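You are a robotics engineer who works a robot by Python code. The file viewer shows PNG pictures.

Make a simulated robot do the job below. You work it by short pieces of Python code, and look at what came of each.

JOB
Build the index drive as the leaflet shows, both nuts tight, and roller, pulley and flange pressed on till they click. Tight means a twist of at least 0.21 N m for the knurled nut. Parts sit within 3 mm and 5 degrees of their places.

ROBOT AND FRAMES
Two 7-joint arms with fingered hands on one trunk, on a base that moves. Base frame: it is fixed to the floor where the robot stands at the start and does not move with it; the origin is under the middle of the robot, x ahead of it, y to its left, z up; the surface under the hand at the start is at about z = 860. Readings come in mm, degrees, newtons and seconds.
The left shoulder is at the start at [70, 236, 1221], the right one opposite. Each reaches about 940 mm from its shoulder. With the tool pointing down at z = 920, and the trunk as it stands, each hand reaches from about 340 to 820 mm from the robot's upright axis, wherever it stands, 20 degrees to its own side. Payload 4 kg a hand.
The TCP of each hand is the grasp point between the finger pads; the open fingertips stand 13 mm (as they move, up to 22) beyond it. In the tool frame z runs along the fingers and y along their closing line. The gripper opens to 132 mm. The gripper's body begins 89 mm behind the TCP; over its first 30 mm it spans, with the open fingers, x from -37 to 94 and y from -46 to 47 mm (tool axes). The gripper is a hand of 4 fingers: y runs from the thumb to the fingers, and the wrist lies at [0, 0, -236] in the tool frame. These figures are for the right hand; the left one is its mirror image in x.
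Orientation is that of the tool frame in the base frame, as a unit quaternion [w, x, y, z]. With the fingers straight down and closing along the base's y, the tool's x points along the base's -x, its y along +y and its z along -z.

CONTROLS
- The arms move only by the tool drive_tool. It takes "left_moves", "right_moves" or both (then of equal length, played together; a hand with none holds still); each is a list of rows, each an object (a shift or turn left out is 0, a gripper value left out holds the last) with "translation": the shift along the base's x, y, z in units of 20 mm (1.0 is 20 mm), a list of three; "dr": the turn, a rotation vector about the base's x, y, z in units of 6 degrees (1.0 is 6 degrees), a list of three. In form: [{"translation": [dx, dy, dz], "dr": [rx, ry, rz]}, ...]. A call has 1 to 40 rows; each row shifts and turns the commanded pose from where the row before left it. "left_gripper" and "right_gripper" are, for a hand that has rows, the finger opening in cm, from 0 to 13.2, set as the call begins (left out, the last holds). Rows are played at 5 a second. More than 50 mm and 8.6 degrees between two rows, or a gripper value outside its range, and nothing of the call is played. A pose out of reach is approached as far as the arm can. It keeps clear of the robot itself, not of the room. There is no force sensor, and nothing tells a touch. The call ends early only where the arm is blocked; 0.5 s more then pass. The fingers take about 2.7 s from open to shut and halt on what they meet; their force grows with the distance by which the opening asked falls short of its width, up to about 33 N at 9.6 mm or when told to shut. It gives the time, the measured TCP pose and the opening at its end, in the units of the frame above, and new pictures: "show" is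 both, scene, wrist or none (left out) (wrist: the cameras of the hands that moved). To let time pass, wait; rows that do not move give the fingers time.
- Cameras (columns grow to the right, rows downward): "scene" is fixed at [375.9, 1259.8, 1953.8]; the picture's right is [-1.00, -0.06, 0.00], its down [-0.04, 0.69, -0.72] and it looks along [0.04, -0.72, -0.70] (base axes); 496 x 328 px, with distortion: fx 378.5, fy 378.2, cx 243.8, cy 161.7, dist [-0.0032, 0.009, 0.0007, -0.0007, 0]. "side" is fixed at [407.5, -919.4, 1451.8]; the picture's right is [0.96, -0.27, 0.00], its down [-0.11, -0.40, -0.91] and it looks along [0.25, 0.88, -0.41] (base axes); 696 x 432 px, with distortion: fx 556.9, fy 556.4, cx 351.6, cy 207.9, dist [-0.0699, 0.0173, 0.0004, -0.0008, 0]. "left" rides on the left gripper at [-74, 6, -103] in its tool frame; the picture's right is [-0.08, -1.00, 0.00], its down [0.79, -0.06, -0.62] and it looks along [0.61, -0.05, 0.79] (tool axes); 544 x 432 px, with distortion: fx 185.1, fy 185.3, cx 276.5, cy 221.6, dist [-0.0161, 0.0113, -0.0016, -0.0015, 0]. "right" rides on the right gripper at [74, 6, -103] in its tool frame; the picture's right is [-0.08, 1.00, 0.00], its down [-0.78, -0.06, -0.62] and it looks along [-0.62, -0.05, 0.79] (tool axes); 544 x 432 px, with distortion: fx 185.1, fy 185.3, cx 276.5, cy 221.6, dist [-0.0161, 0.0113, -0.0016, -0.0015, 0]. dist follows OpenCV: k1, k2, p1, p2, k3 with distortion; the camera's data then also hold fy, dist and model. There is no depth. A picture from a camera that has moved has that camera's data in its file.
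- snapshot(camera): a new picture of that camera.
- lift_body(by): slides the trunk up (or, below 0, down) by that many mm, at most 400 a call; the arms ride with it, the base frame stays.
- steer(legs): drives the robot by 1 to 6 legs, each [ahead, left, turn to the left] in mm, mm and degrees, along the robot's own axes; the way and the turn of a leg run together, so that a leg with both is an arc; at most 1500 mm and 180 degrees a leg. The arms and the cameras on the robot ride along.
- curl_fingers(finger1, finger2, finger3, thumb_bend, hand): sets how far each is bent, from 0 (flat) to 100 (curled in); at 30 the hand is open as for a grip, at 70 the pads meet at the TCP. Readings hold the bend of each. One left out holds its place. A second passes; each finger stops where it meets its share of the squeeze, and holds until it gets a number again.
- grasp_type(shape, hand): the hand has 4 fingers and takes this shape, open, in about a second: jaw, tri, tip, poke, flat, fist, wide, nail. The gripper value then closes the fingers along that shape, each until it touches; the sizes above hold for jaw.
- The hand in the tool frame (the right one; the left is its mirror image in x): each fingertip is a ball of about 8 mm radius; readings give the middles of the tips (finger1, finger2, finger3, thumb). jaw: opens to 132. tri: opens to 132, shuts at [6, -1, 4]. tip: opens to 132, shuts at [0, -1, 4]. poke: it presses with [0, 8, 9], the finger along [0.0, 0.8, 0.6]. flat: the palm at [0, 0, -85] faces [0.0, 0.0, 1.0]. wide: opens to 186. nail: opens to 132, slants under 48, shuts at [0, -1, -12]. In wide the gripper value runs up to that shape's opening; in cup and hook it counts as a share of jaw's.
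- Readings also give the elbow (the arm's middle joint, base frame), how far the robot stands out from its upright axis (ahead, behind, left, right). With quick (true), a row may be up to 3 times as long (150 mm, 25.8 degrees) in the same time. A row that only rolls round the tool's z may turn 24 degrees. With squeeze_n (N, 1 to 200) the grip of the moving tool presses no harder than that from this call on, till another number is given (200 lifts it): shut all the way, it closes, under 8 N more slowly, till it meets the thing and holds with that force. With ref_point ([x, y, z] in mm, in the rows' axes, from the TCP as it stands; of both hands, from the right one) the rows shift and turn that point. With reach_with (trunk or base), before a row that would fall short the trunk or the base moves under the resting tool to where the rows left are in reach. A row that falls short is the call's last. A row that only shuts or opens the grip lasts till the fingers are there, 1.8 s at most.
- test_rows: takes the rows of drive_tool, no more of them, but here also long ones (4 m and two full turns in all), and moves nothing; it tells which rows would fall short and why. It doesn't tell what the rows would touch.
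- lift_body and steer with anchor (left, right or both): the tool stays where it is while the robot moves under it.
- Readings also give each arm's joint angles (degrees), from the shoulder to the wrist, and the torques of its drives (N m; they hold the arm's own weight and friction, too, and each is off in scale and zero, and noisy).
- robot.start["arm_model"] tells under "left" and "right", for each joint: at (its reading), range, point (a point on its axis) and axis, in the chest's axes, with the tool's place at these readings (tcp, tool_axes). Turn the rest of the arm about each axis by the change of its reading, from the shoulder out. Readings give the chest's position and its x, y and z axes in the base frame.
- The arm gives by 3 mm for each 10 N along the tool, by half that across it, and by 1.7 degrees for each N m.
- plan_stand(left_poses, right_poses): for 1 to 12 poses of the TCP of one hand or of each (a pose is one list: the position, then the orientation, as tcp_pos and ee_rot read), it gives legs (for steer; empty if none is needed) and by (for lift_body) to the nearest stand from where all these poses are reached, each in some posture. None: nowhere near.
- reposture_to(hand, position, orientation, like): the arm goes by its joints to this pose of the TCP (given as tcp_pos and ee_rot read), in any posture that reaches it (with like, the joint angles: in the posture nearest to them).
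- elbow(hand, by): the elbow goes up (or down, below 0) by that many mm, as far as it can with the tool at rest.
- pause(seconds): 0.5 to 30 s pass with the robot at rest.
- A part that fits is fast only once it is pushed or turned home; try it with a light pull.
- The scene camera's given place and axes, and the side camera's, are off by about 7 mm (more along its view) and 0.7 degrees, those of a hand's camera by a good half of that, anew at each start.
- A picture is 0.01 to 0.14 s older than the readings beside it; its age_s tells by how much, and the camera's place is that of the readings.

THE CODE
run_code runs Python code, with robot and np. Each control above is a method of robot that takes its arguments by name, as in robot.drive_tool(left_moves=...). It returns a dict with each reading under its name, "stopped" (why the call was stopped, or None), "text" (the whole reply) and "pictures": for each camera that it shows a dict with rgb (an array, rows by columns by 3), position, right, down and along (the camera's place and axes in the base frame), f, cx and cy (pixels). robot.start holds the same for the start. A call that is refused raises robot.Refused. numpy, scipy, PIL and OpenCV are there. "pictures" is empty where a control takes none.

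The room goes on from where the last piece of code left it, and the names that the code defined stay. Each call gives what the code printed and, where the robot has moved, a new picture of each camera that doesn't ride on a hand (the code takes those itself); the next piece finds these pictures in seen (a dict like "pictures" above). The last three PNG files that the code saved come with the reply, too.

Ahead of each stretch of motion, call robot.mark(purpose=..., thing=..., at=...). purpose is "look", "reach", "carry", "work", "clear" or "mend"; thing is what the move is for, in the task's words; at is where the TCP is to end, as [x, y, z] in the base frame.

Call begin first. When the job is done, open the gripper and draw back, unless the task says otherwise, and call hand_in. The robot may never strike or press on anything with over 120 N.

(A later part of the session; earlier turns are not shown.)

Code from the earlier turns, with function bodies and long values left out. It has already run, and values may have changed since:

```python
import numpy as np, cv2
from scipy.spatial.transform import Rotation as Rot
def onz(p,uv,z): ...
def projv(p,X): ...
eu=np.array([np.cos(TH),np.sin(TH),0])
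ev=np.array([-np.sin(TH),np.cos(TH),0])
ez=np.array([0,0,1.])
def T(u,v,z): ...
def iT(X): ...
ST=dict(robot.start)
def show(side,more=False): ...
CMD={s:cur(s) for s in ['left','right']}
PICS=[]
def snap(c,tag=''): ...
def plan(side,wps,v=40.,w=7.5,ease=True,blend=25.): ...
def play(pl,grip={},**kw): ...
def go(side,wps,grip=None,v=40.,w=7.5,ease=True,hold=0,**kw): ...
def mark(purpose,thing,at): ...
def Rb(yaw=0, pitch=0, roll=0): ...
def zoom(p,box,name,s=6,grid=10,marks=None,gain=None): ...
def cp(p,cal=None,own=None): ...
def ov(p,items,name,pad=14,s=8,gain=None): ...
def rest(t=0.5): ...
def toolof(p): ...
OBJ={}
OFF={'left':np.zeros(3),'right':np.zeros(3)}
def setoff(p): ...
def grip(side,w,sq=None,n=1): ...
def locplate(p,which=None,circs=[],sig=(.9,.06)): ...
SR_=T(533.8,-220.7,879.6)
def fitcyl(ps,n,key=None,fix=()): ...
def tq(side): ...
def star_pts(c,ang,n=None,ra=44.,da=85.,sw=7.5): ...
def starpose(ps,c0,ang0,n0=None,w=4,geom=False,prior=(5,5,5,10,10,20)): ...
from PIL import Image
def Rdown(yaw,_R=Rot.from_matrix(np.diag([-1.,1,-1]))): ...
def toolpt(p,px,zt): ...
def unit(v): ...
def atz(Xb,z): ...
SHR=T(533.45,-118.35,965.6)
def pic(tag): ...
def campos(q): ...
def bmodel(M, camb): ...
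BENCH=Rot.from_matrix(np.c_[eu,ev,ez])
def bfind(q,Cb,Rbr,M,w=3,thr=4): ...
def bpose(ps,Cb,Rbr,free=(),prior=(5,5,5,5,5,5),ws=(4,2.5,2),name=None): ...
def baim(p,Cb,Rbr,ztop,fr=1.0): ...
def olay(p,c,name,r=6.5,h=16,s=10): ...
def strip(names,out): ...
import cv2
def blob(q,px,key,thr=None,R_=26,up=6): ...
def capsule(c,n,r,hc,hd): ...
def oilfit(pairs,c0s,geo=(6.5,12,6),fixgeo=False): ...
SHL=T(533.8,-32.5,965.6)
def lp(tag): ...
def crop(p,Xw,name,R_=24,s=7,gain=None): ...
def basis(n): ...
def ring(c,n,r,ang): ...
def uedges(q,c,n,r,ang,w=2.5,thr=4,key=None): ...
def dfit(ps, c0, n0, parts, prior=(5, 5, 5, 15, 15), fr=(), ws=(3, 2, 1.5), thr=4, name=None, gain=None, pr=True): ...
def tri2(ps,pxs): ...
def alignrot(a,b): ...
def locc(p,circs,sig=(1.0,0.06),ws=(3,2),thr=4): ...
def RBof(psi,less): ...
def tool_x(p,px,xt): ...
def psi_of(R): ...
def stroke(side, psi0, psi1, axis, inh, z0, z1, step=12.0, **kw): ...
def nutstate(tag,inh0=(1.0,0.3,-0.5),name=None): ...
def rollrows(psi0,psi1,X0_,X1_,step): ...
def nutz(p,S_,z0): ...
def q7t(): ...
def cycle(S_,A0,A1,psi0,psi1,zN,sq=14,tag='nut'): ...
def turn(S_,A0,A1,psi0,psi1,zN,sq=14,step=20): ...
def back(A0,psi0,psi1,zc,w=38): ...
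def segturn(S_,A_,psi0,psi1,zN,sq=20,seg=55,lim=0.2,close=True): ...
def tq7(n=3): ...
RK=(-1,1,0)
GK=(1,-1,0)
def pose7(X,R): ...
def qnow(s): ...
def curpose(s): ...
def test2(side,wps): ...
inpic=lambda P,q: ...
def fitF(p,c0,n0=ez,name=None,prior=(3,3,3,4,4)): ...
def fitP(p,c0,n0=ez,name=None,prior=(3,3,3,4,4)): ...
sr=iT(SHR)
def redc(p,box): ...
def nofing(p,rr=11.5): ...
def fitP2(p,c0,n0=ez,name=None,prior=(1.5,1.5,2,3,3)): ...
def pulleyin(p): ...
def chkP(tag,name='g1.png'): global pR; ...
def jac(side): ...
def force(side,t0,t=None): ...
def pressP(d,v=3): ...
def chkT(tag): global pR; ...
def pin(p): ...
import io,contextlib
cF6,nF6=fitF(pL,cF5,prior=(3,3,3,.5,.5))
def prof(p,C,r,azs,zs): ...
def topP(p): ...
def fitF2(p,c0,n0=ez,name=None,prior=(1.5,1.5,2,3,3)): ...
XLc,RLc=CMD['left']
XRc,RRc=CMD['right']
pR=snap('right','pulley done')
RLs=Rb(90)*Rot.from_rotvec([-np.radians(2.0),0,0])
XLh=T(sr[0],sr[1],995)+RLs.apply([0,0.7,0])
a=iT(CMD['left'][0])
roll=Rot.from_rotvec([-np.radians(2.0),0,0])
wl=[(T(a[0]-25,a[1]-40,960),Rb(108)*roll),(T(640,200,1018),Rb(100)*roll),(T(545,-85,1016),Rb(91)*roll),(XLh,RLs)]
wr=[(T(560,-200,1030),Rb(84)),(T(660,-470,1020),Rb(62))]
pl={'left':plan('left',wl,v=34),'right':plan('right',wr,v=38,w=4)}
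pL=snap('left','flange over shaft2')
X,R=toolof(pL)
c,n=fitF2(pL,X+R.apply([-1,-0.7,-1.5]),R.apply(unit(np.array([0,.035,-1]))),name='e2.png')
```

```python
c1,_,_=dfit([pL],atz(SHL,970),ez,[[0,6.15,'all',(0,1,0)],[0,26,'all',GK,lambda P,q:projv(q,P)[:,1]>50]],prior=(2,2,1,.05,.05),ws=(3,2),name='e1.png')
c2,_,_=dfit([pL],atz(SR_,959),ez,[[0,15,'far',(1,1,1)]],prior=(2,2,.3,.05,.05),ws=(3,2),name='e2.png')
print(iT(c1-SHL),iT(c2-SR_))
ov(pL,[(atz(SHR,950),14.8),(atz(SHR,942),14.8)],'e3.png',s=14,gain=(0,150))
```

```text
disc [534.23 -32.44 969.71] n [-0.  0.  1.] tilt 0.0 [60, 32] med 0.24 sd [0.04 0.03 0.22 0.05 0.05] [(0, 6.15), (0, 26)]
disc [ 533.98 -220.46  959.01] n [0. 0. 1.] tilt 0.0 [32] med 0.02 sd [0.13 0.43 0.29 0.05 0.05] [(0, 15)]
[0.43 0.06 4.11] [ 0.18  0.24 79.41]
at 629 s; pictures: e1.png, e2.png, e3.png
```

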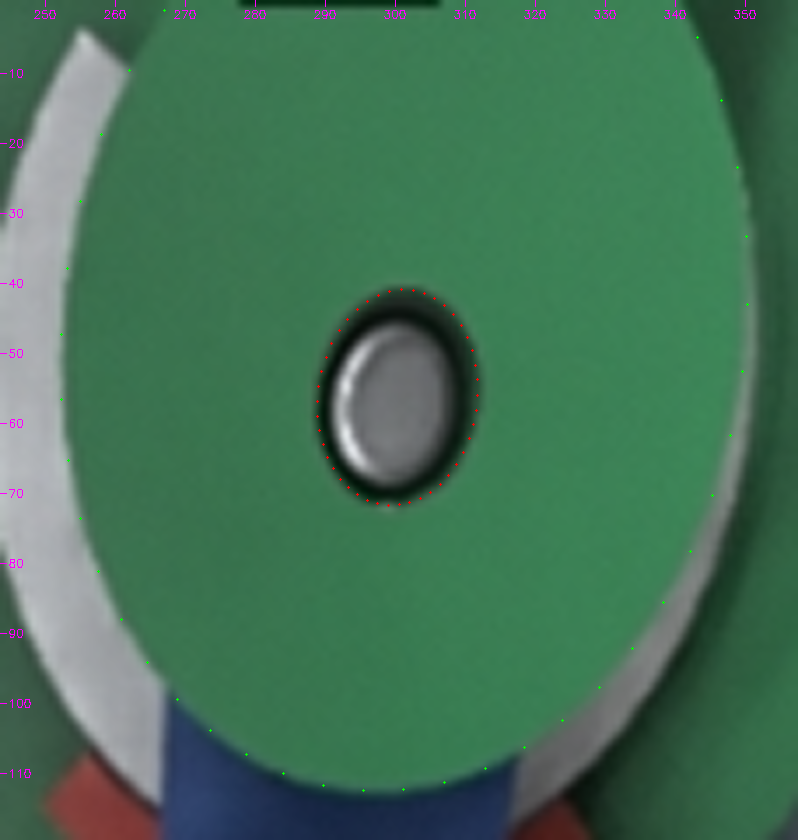

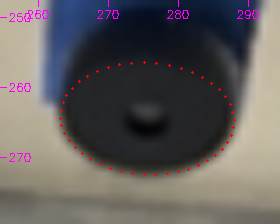

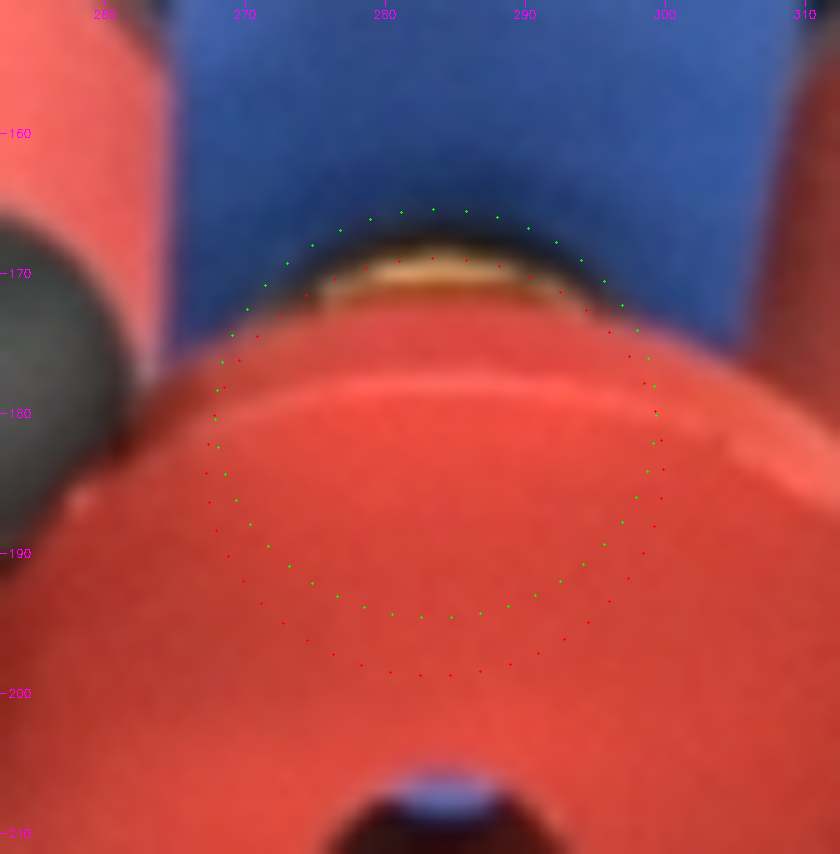

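```python
FT=np.array([-0.4,-0.78,-0.7]); FN=unit(np.array([-0.003,0.028,-1]))
TG=SHR+T(0.3,0.15,0)
def flin(p):
    X,R=toolof(p); n=R.apply(FN); c=X+R.apply(FT); return c,n,c-16*n
c,n,b=flin(pL); print(iT(c),BENCH.inv().apply(n),iT(b-TG))
X,R=CMD['left']; d=TG+2.5*ez-b; d[:2]*=0.6
go('left',[(X+d,R)],v=6); rest(0.5)
pL=snap('left','flange at tip'); locplate(pL); c,n,b=flin(pL); print(iT(c),BENCH.inv().apply(n),iT(b-TG))
c1,_,_=dfit([pL],atz(SHL,970),ez,[[0,6.15,'all',(0,1,0)],[0,26,'all',GK,lambda P,q:projv(q,P)[:,1]>50]],prior=(2,2,1,.05,.05),ws=(3,2))
c2,n2=fitF2(pL,c,n); X,R=toolof(pL); print('top in tool',R.inv().apply(c2-X),R.inv().apply(n2))
tl0=tq('left'); show('left',1)
zoom(pL,(220,150,350,265),'g1.png',s=8,gain=(0,170))
```

```text
[ 534.24 -118.42  994.85] [ 0.01 -0.    1.  ] [ 0.39 -0.21 13.25]
own [ 0.73 -0.2   0.19] [-0.01  0.01  0.  ] {'front': (26, np.float64(-0.03)), 'back': (33, np.float64(0.01)), 'right': (12, np.float64(-0.01))}
true [ 533.43 -120.1   983.41] off [ 0.91 -1.88 -0.87] rot [ 0.27 -0.08  0.08]
[ 534.23 -119.71  984.08] [ 0.01 -0.    1.  ] [ 0.39 -1.48  2.48]
disc [534.14 -32.86 969.92] n [ 0. -0.  1.] tilt 0.0 [60, 31] med 0.23 sd [0.03 0.03 0.19 0.05 0.05] [(0, 6.15), (0, 26)]
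disc [ 534.18 -118.29  986.06] n [0.01 0.01 1.  ] tilt 1.0 [16, 12, 31] med 0.22 sd [0.09 0.25 0.44 0.58 0.63] [(0, 27.5), (8.0, 27.5), (0, 6.25)]
top in tool [-1.82 -0.67 -2.66] [-0.02  0.02 -1.  ]
left uvz [ 532.82 -118.7   983.4 ] rot [90.05  1.91 -0.36] w 44.2 q [120.2, 7.3, -105.6, 117.6, -65.2, 22.9, 20.6] t 630.2
  tips [[-23.4, 24.5, 4.8], [0.0, 32.6, 4.6], [23.3, 23.8, 6.1], [0.2, -34.2, 3.1]] bend [61.0, 55.0, 61.0, 54.0] tq [15.98, 3.7, 7.68, -2.88, -0.04, 0.04, 0.03]
at 630 s; pictures: scene, side, g1.png
```

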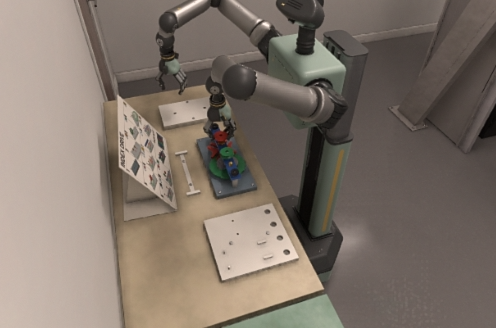

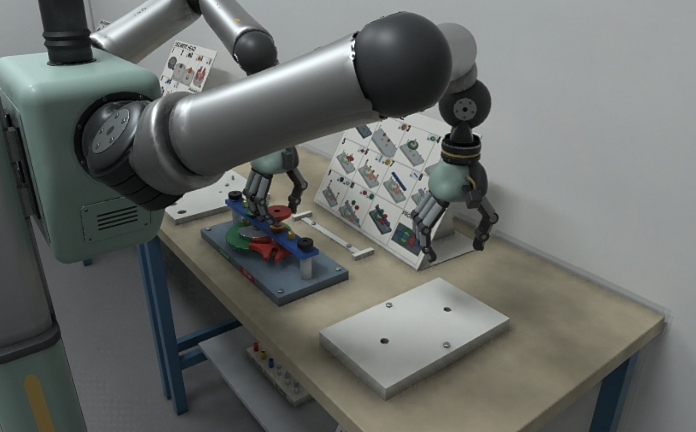

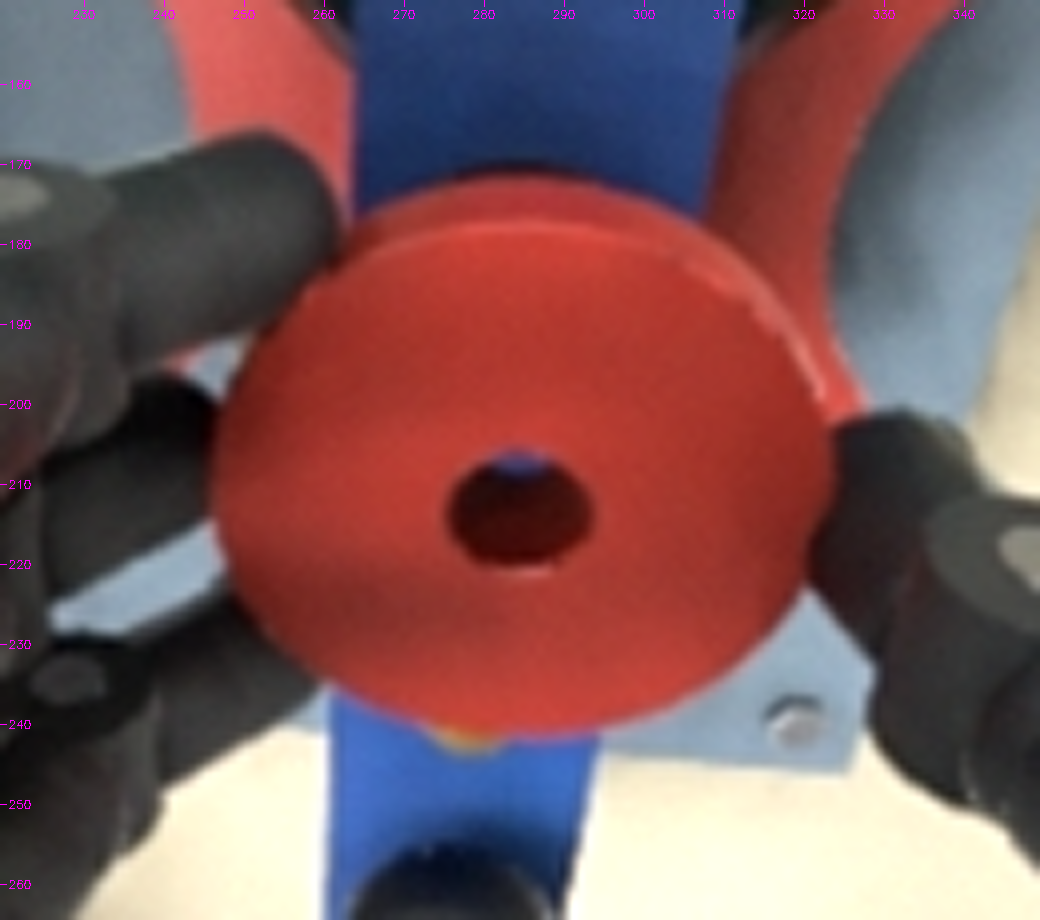

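```python
mark('work','press the flange onto the star shaft',atz(SHR,967))
X,R=CMD['left']; X1=X+0.5*ev-0.25*eu
go('left',[(X1-1.5*ez,R),(X1-8.5*ez,R)],v=3)
def chkF(tag):
    global pL
    pL=snap('left',tag)
    with contextlib.redirect_stdout(io.StringIO()):
        locplate(pL); c,n,b=flin(pL); c2,n2=fitF2(pL,c,n)
    X,R=toolof(pL)
    print(tag,'cmd %.1f'%CMD['left'][0][2],'tcp',iT(X),'off',iT(OFF['left']),'top(fit)',iT(c2),'in tool',R.inv().apply(c2-X),R.inv().apply(n2),'F',force('left',tl0)[0],'w',ST['left_grip_width'])
    return zoom(pL,(220,160,350,255),None,s=6,gain=(0,170))
Image.fromarray(chkF('flange on 6')).save('g1.png')
```

```text
flange on 6 cmd 975.8 tcp [ 533.55 -119.47  975.23] off [ 1.29 -1.74 -0.55] top(fit) [ 534.38 -117.88  977.5 ] in tool [-1.6  -0.76 -2.28] [-0.01  0.03 -1.  ] F [ 0.56 -0.75 -2.23] w 44.2
at 631 s; pictures: scene, side, g1.png
```

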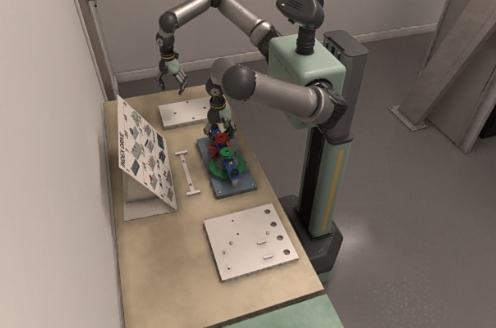

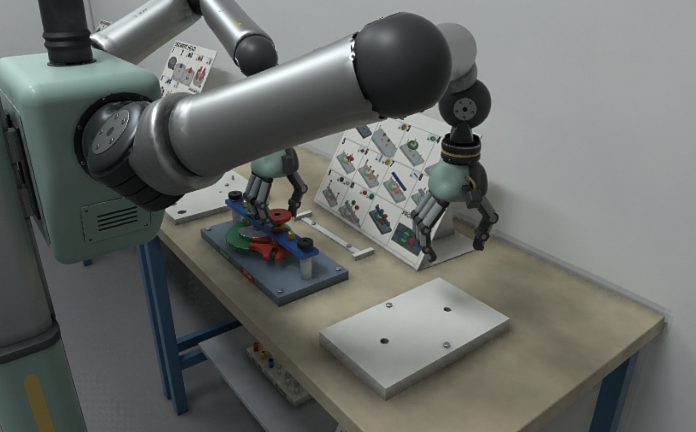

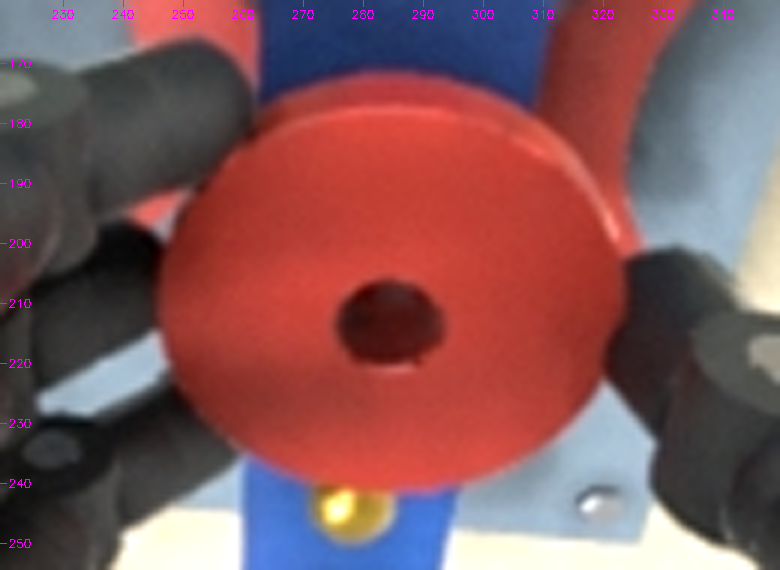

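```python
X,R=CMD['left']
go('left',[(X-11.5*ez-0.4*eu,R)],v=3,grip=0,squeeze_n=28)
Image.fromarray(chkF('flange on 17')).save('g1.png')
```

```text
flange on 17 cmd 964.3 tcp [ 533.05 -119.39  968.28] off [ 1.18 -1.66  4.  ] top(fit) [ 533.66 -117.71  971.64] in tool [-1.69 -0.5  -3.37] [-0.02  0.02 -1.  ] F [  0.84  -1.57 -13.67] w 43.9
at 633 s; pictures: scene, side, g1.png
```

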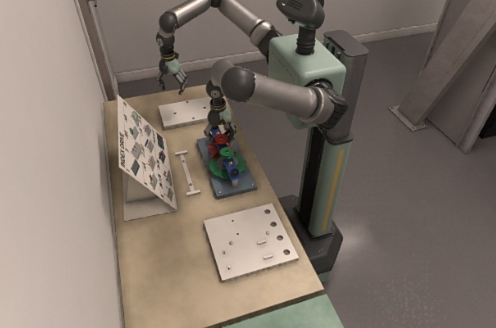

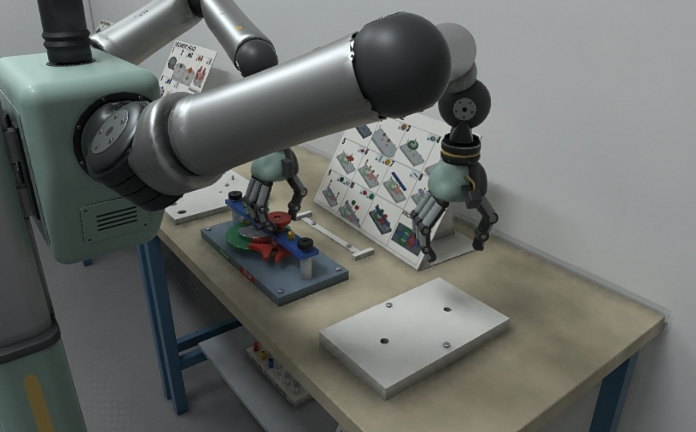

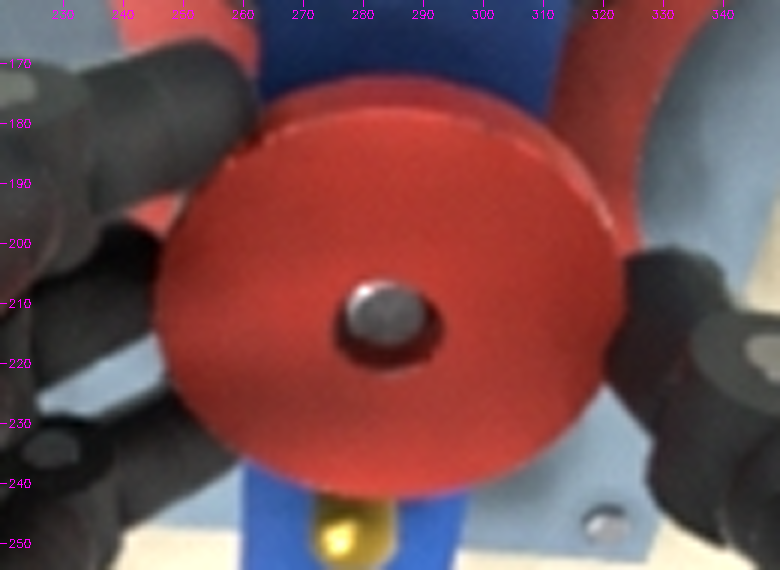

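```python
X,R=CMD['left']
go('left',[(X-3.3*ez-0.3*eu+0.4*ev,R)],v=2)
a1=chkF('flange press')
X,R=CMD['left']
zt=toolof(pL)[0][2]
go('left',[(atz(X,968.5)+0.3*eu-0.2*ev,R),(atz(X,971.0)+0.3*eu-0.2*ev,R)],v=4)
a2=chkF('flange pull')
Image.fromarray(np.hstack([a1,a2])).save('g1.png')
```

```text
flange press cmd 961.0 tcp [ 532.81 -118.81  967.67] off [ 1.24 -1.48  6.69] top(fit) [ 533.57 -117.31  971.01] in tool [-1.49 -0.66 -3.36] [-0.03  0.02 -1.  ] F [  0.87  -2.18 -22.31] w 44.1
flange pull cmd 971.0 tcp [ 532.99 -118.79  969.26] off [ 1.12 -1.27 -1.74] top(fit) [ 533.6  -117.45  971.02] in tool [-1.34 -0.56 -1.77] [-0.03  0.03 -1.  ] F [ 0.02 -0.38  1.93] w 43.8
at 635 s; pictures: scene, side, g1.png
```

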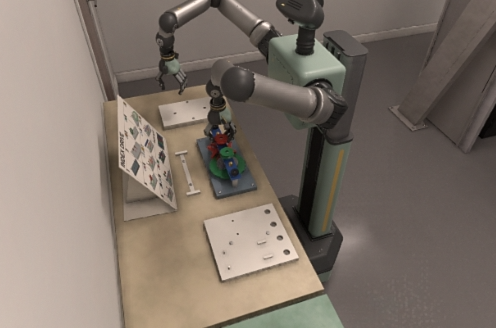

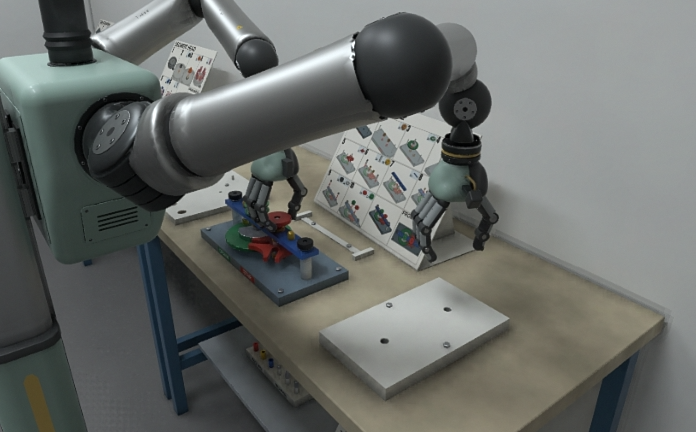

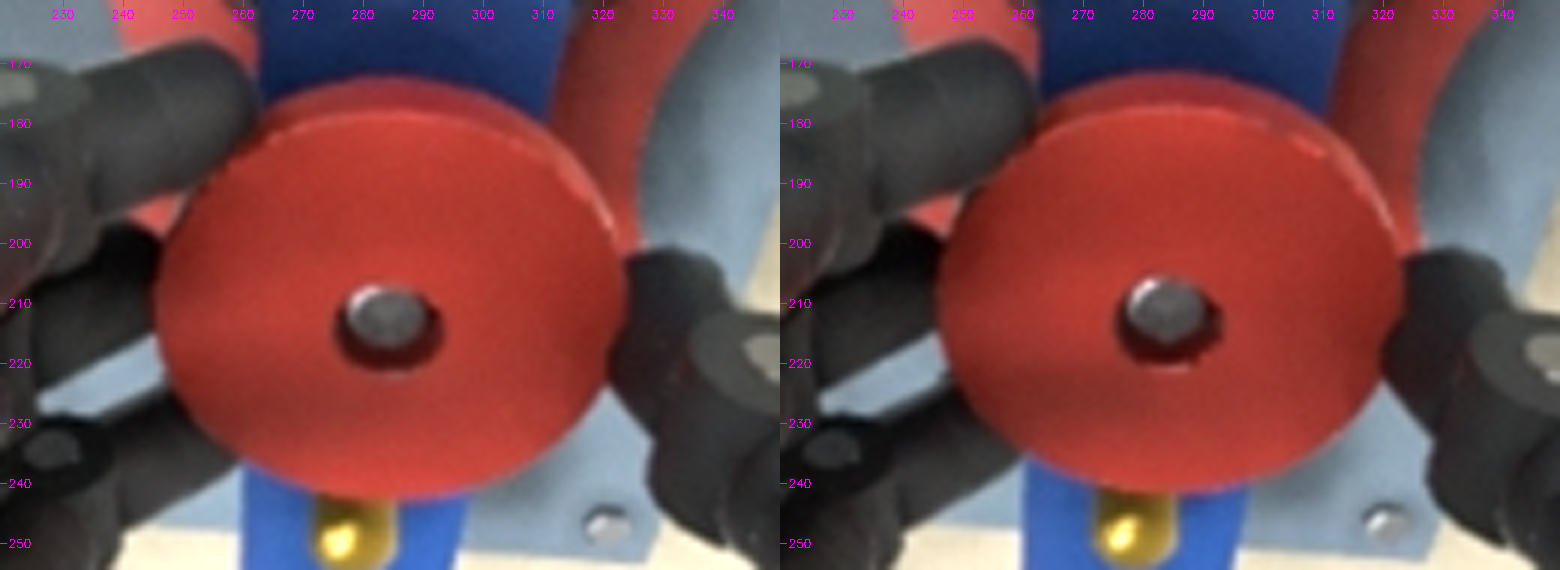

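```python
X,R=CMD['left']
go('left',[(X+1.6*ez,R)],v=2)
a3=chkF('flange pull2')
Image.fromarray(np.hstack([a2,a3])).save('g1.png')
```

```text
flange pull2 cmd 972.6 tcp [ 532.75 -119.05  970.09] off [ 0.89 -1.52 -2.51] top(fit) [ 533.48 -117.81  971.35] in tool [-1.25 -0.68 -1.28] [-0.03  0.02 -1.  ] F [ 0.22 -0.86  5.5 ] w 43.7
at 635 s; pictures: scene, side, g1.png
```

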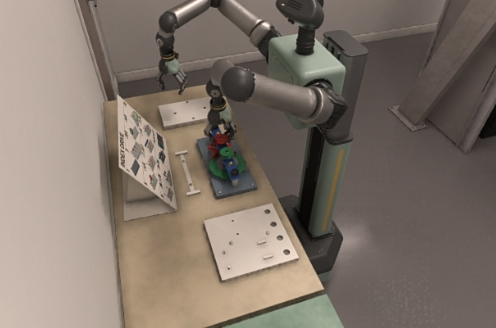

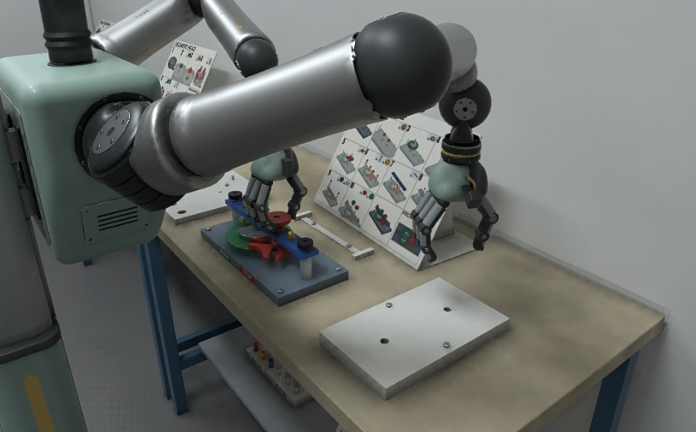

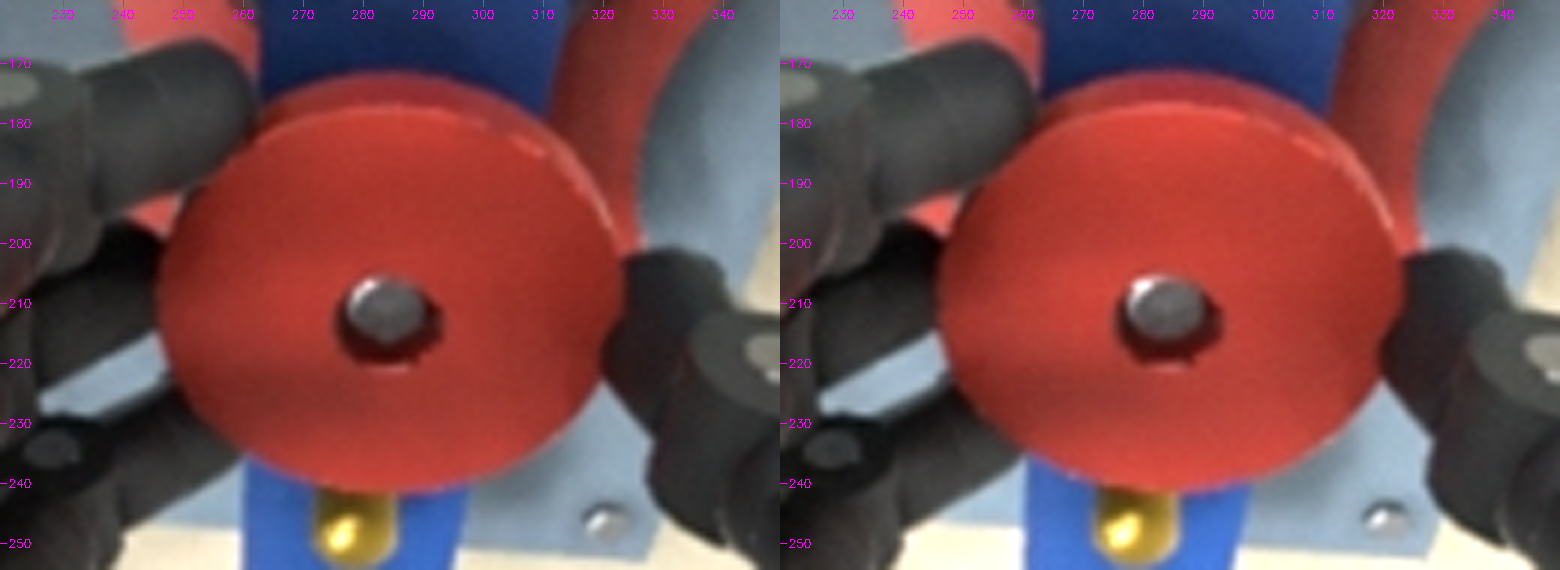

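```python
X,R=CMD['left']
mark('clear','flange',T(533,-118,1030))
go('left',[(atz(X,968.0),R)],v=5)
grip('left',72)
go('left',[(atz(X,1030),Rb(90))],v=20)
pL=snap('left','final above'); locplate(pL)
Image.fromarray(cv2.resize(pL['rgb'],None,fx=2.5,fy=2.5,interpolation=cv2.INTER_CUBIC)).save('k1.png')
pS=snap('side','final1'); zoom(pS,(190,180,360,315),'k2.png',s=8,gain=(0,170))
```

```text
own [-0.74 -0.09 -0.18] [ 0.   -0.01 -0.02] {'front': (39, np.float64(-0.02)), 'back': (47, np.float64(0.06)), 'right': (21, np.float64(-0.0))}
true [ 532.78 -119.29 1030.22] off [ 0.92 -1.76  0.22] rot [ 0.22  0.2  -0.09]
at 639 s; pictures: scene, side, k1.png, k2.png
```

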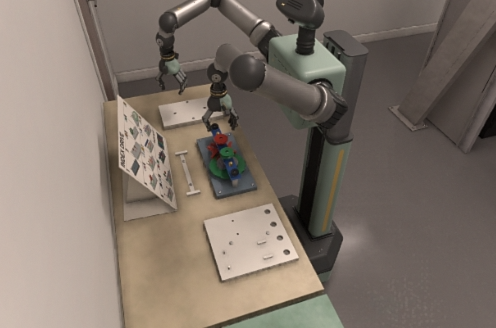

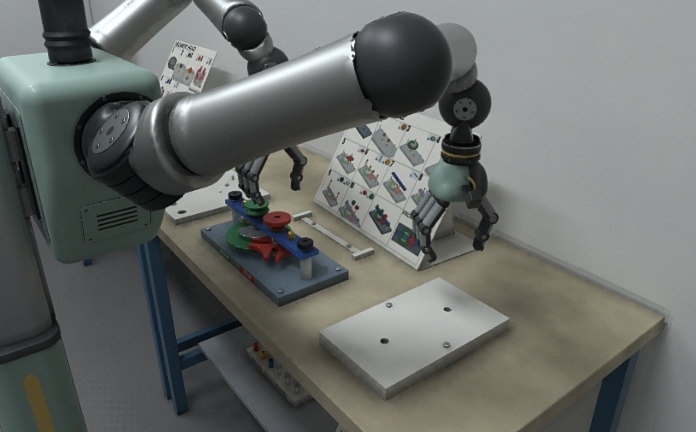

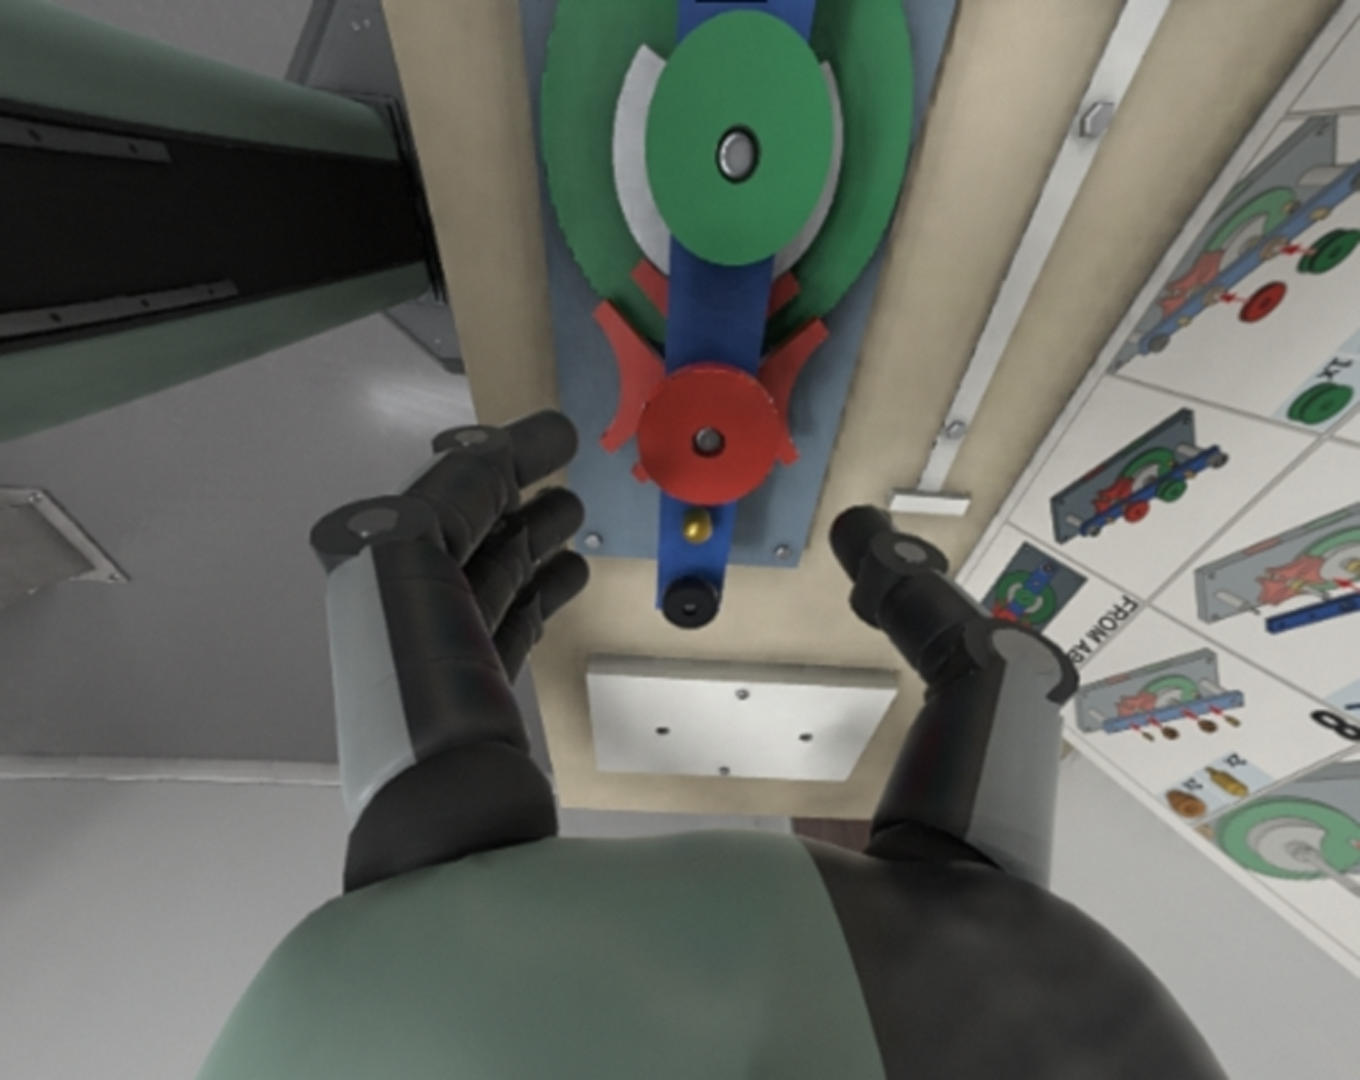

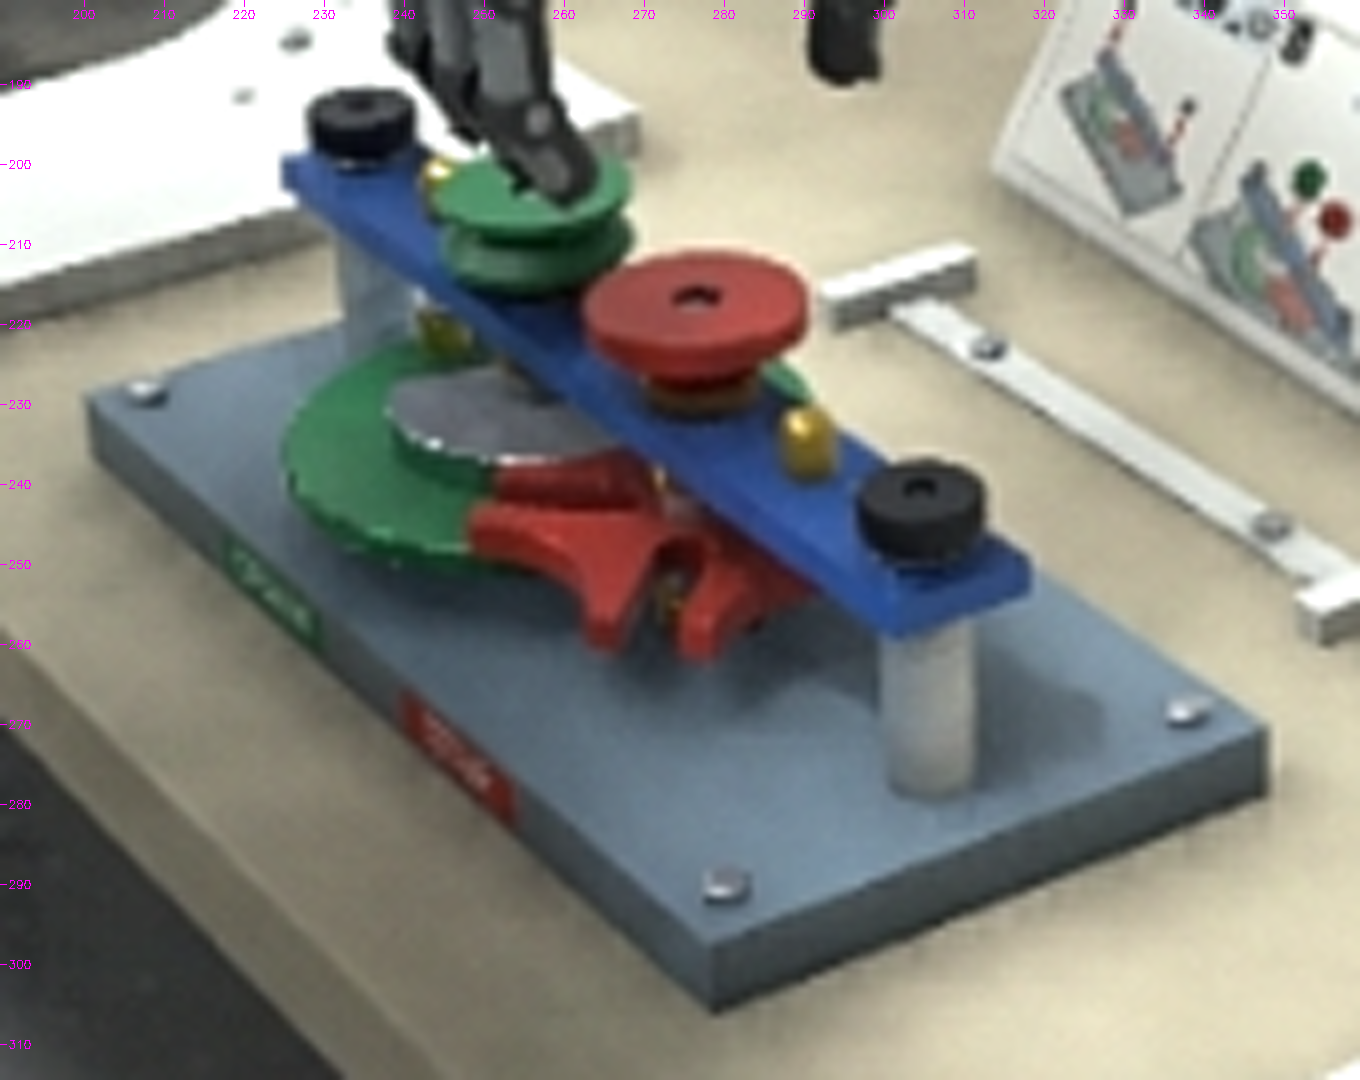

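```python
print({k:(iT(v) if isinstance(v,np.ndarray) and v.shape==(3,) else v) for k,v in OBJ.items()} if isinstance(OBJ,dict) else OBJ)
zoom(pL,(235,0,350,60),'k1.png',s=12,gain=(0,200))
p0=[p for p in PICS if p['tag']=='flange over shaft'][0]
zoom(p0,(230,0,360,60),'k2.png',s=11,gain=(0,200))
cD,nD,_=dfit([pL],atz(SHL,911),ez,[[0,43.06,'all',(-1,0,-1),lambda P,q:(np.abs((P-SHL)@eu)>36)]],prior=(1,1,5,.1,.1),ws=(4,3,2))
cS,aS,nS=starpose([pL],atz(SHR,910),45.)
cp_,np_,_=dfit([pL],atz(SHL,970),ez,[[0,6.15,'all',(0,1,0)],[0,26,'all',GK]],prior=(2,2,2,3,3),ws=(3,2))
cf_,nf_,_=dfit([pL],atz(SHR,970),ez,[[0,28,'far',RK],[8,28,'near',RK],[0,6.25,'far',None]],prior=(2,2,2,3,3),ws=(3,2),name='k3.png')
```

```text
{'bush1': {'g': 'bush', 'key': (-1, 0, 1.3), 'pics': [2, 5, 8, 10, 4, 14, 11, 20]}, 'bush2': {'g': 'bush', 'key': (-1, 0, 1.3), 'pics': [2, 5, 8, 10, 4, 20, 18]}, 'bush3': {'g': 'bush', 'key': (-1, 0, 1.3), 'pics': [2, 5, 8, 10, 4, 14, 18]}, 'bush4': {'g': 'bush', 'key': (-1, 0, 1.3), 'pics': [2, 5, 8, 10, 4, 14, 18]}, 'yel1': {'g': 'yel', 'key': (-0.5, -0.5, 1), 'pics': [2, 8, 10, 4, 20, 18]}, 'yel2': {'g': 'yel', 'key': (-0.5, -0.5, 1), 'pics': [2, 8, 4, 20]}, 'knurl': {'g': 'knurl', 'key': (1, 1, 1), 'pics': [2, 8, 4]}, 'knurl2': {'g': 'knurl', 'key': (1, 1, 1), 'pics': [8, 10]}, 'lock': {'g': 'lock', 'key': (-1, 0, -1), 'pics': [4, 7, 49], 'top': True}}
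disc [534.18 -33.34 909.97] n [-0.  0.  1.] tilt 0.0 [22] med 0.04 sd [0.08 0.22 0.39 0.1  0.1 ] [(0, 43.06)]
star [ 533.68 -118.11  912.78] ang 44.82 n [ 0.   -0.01  1.  ] ra,sw [43.9   7.42] [np.int64(48)] med 0.01 sd [0.12 0.19 0.45 0.84 1.   0.18]
disc [534.05 -33.12 969.56] n [-0.04 -0.03  1.  ] tilt 2.7 [60, 60] med 0.11 sd [0.05 0.04 0.23 0.81 0.95] [(0, 6.15), (0, 26)]
disc [ 533.91 -118.92  969.26] n [0.01 0.02 1.  ] tilt 1.0 [25, 16, 32] med 0.19 sd [0.12 0.21 0.54 0.83 0.95] [(0, 28), (8, 28), (0, 6.25)]
at 639 s; pictures: k1.png, k2.png, k3.png
```

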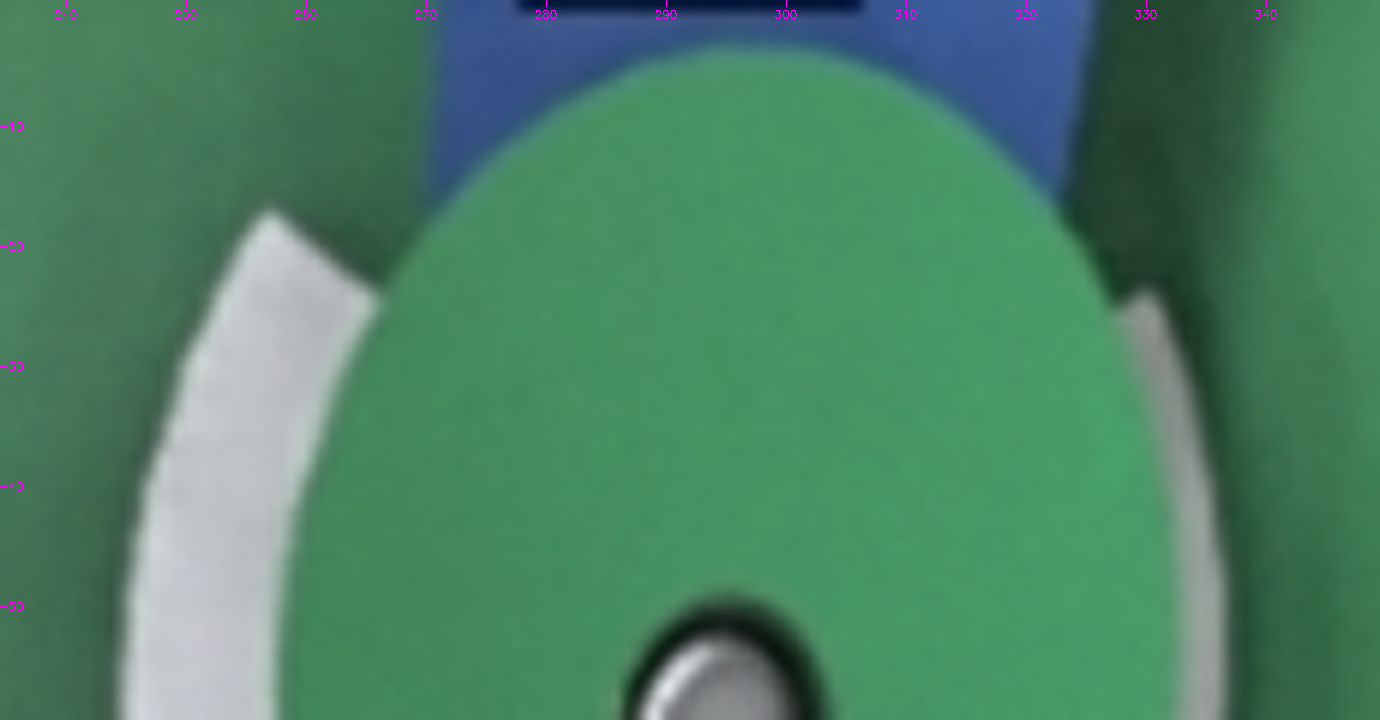

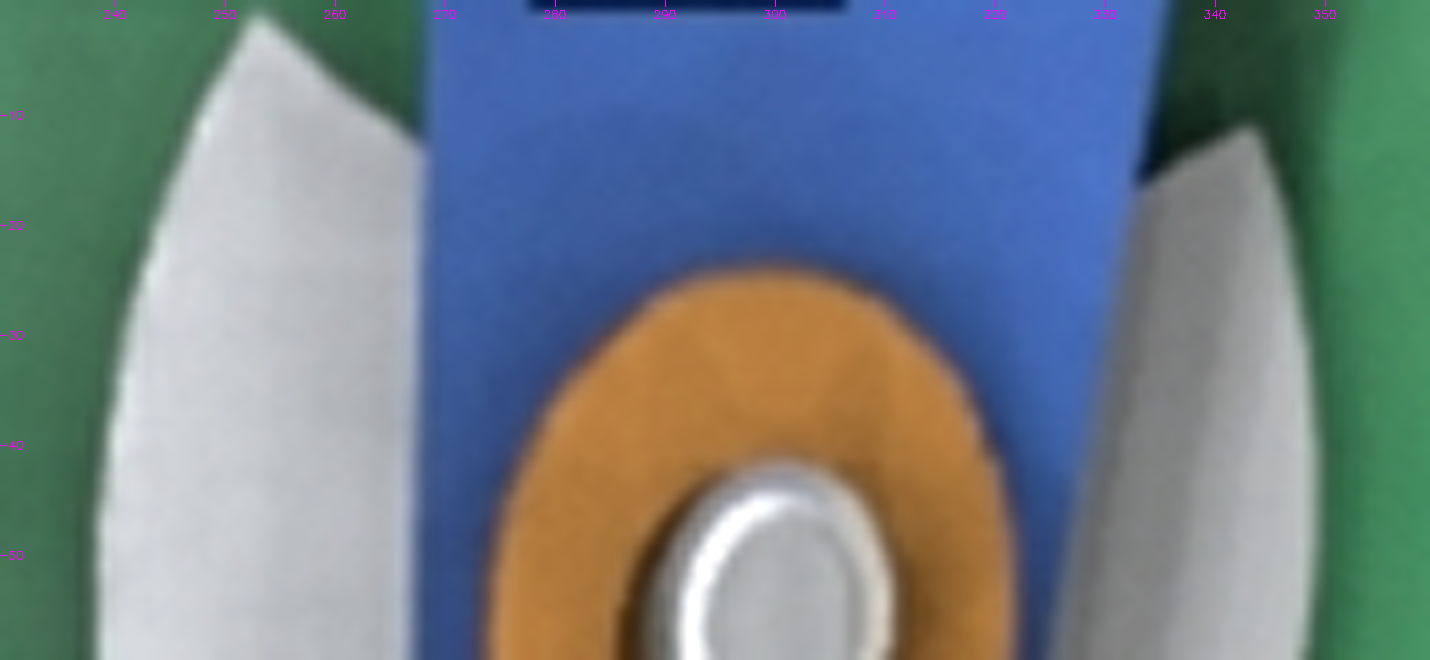

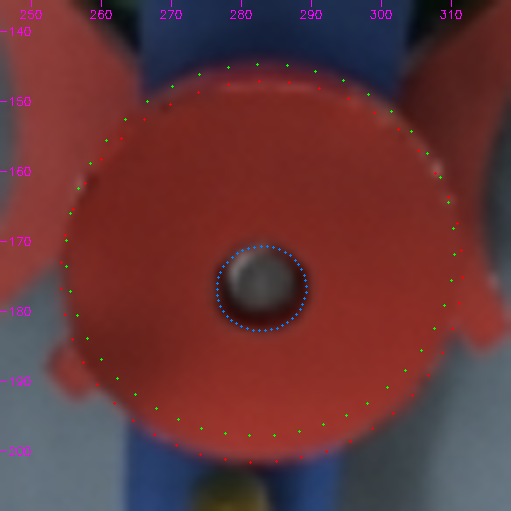

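```python
for p,uv in ((pL,[[256.9,16.4],[330.2,23.0]]),(p0,[[253.1,0.2],[343.5,10.4]])):
    P_=np.array([iT(x) for x in onz(cp(p),np.array(uv),910)]); d=P_[1]-P_[0]
    print(P_,'driver angle off the bridge line %.2f'%np.degrees(np.arctan2(d[1],d[0])))
pd=[p for p in PICS if p['tag']=='pulley done'][0]
with contextlib.redirect_stdout(io.StringIO()): locplate(pd)
dfit([pd],atz(SHL,970),ez,[[0,26,'far',GK],[17.5,26,'near',GK],[0,6.15,'far',None]],prior=(2,2,2,3,3),ws=(3,2,1.5),fr=[([1],0)]);
pr6=PICS[6]; zoom(pr6,(30,35,165,115),'k1.png',s=10)
pR=snap('right','final side'); u=projv(cp(pR),np.array([T(533.5,-75,940)]))[0]; print(u)
Image.fromarray(cv2.resize(pR['rgb'],None,fx=2.5,fy=2.5,interpolation=cv2.INTER_CUBIC)).save('k2.png')
```

```text
[[502.5   -4.11 910.  ]
 [564.99  -3.28 910.  ]] driver angle off the bridge line 0.75
[[502.93  -3.88 910.  ]
 [565.81  -3.61 910.  ]] driver angle off the bridge line 0.25
disc [533.07 -37.59 971.37] n [-0.05 -0.31  0.95] tilt 18.2 [17, 20, 22] med 0.21 sd [0.16 0.36 0.56 0.68 0.8 ] [(0, 26), (np.float64(18.3), 26), (0, 6.15)]
[440.33 301.1 ]
at 639 s; pictures: k1.png, k2.png
```

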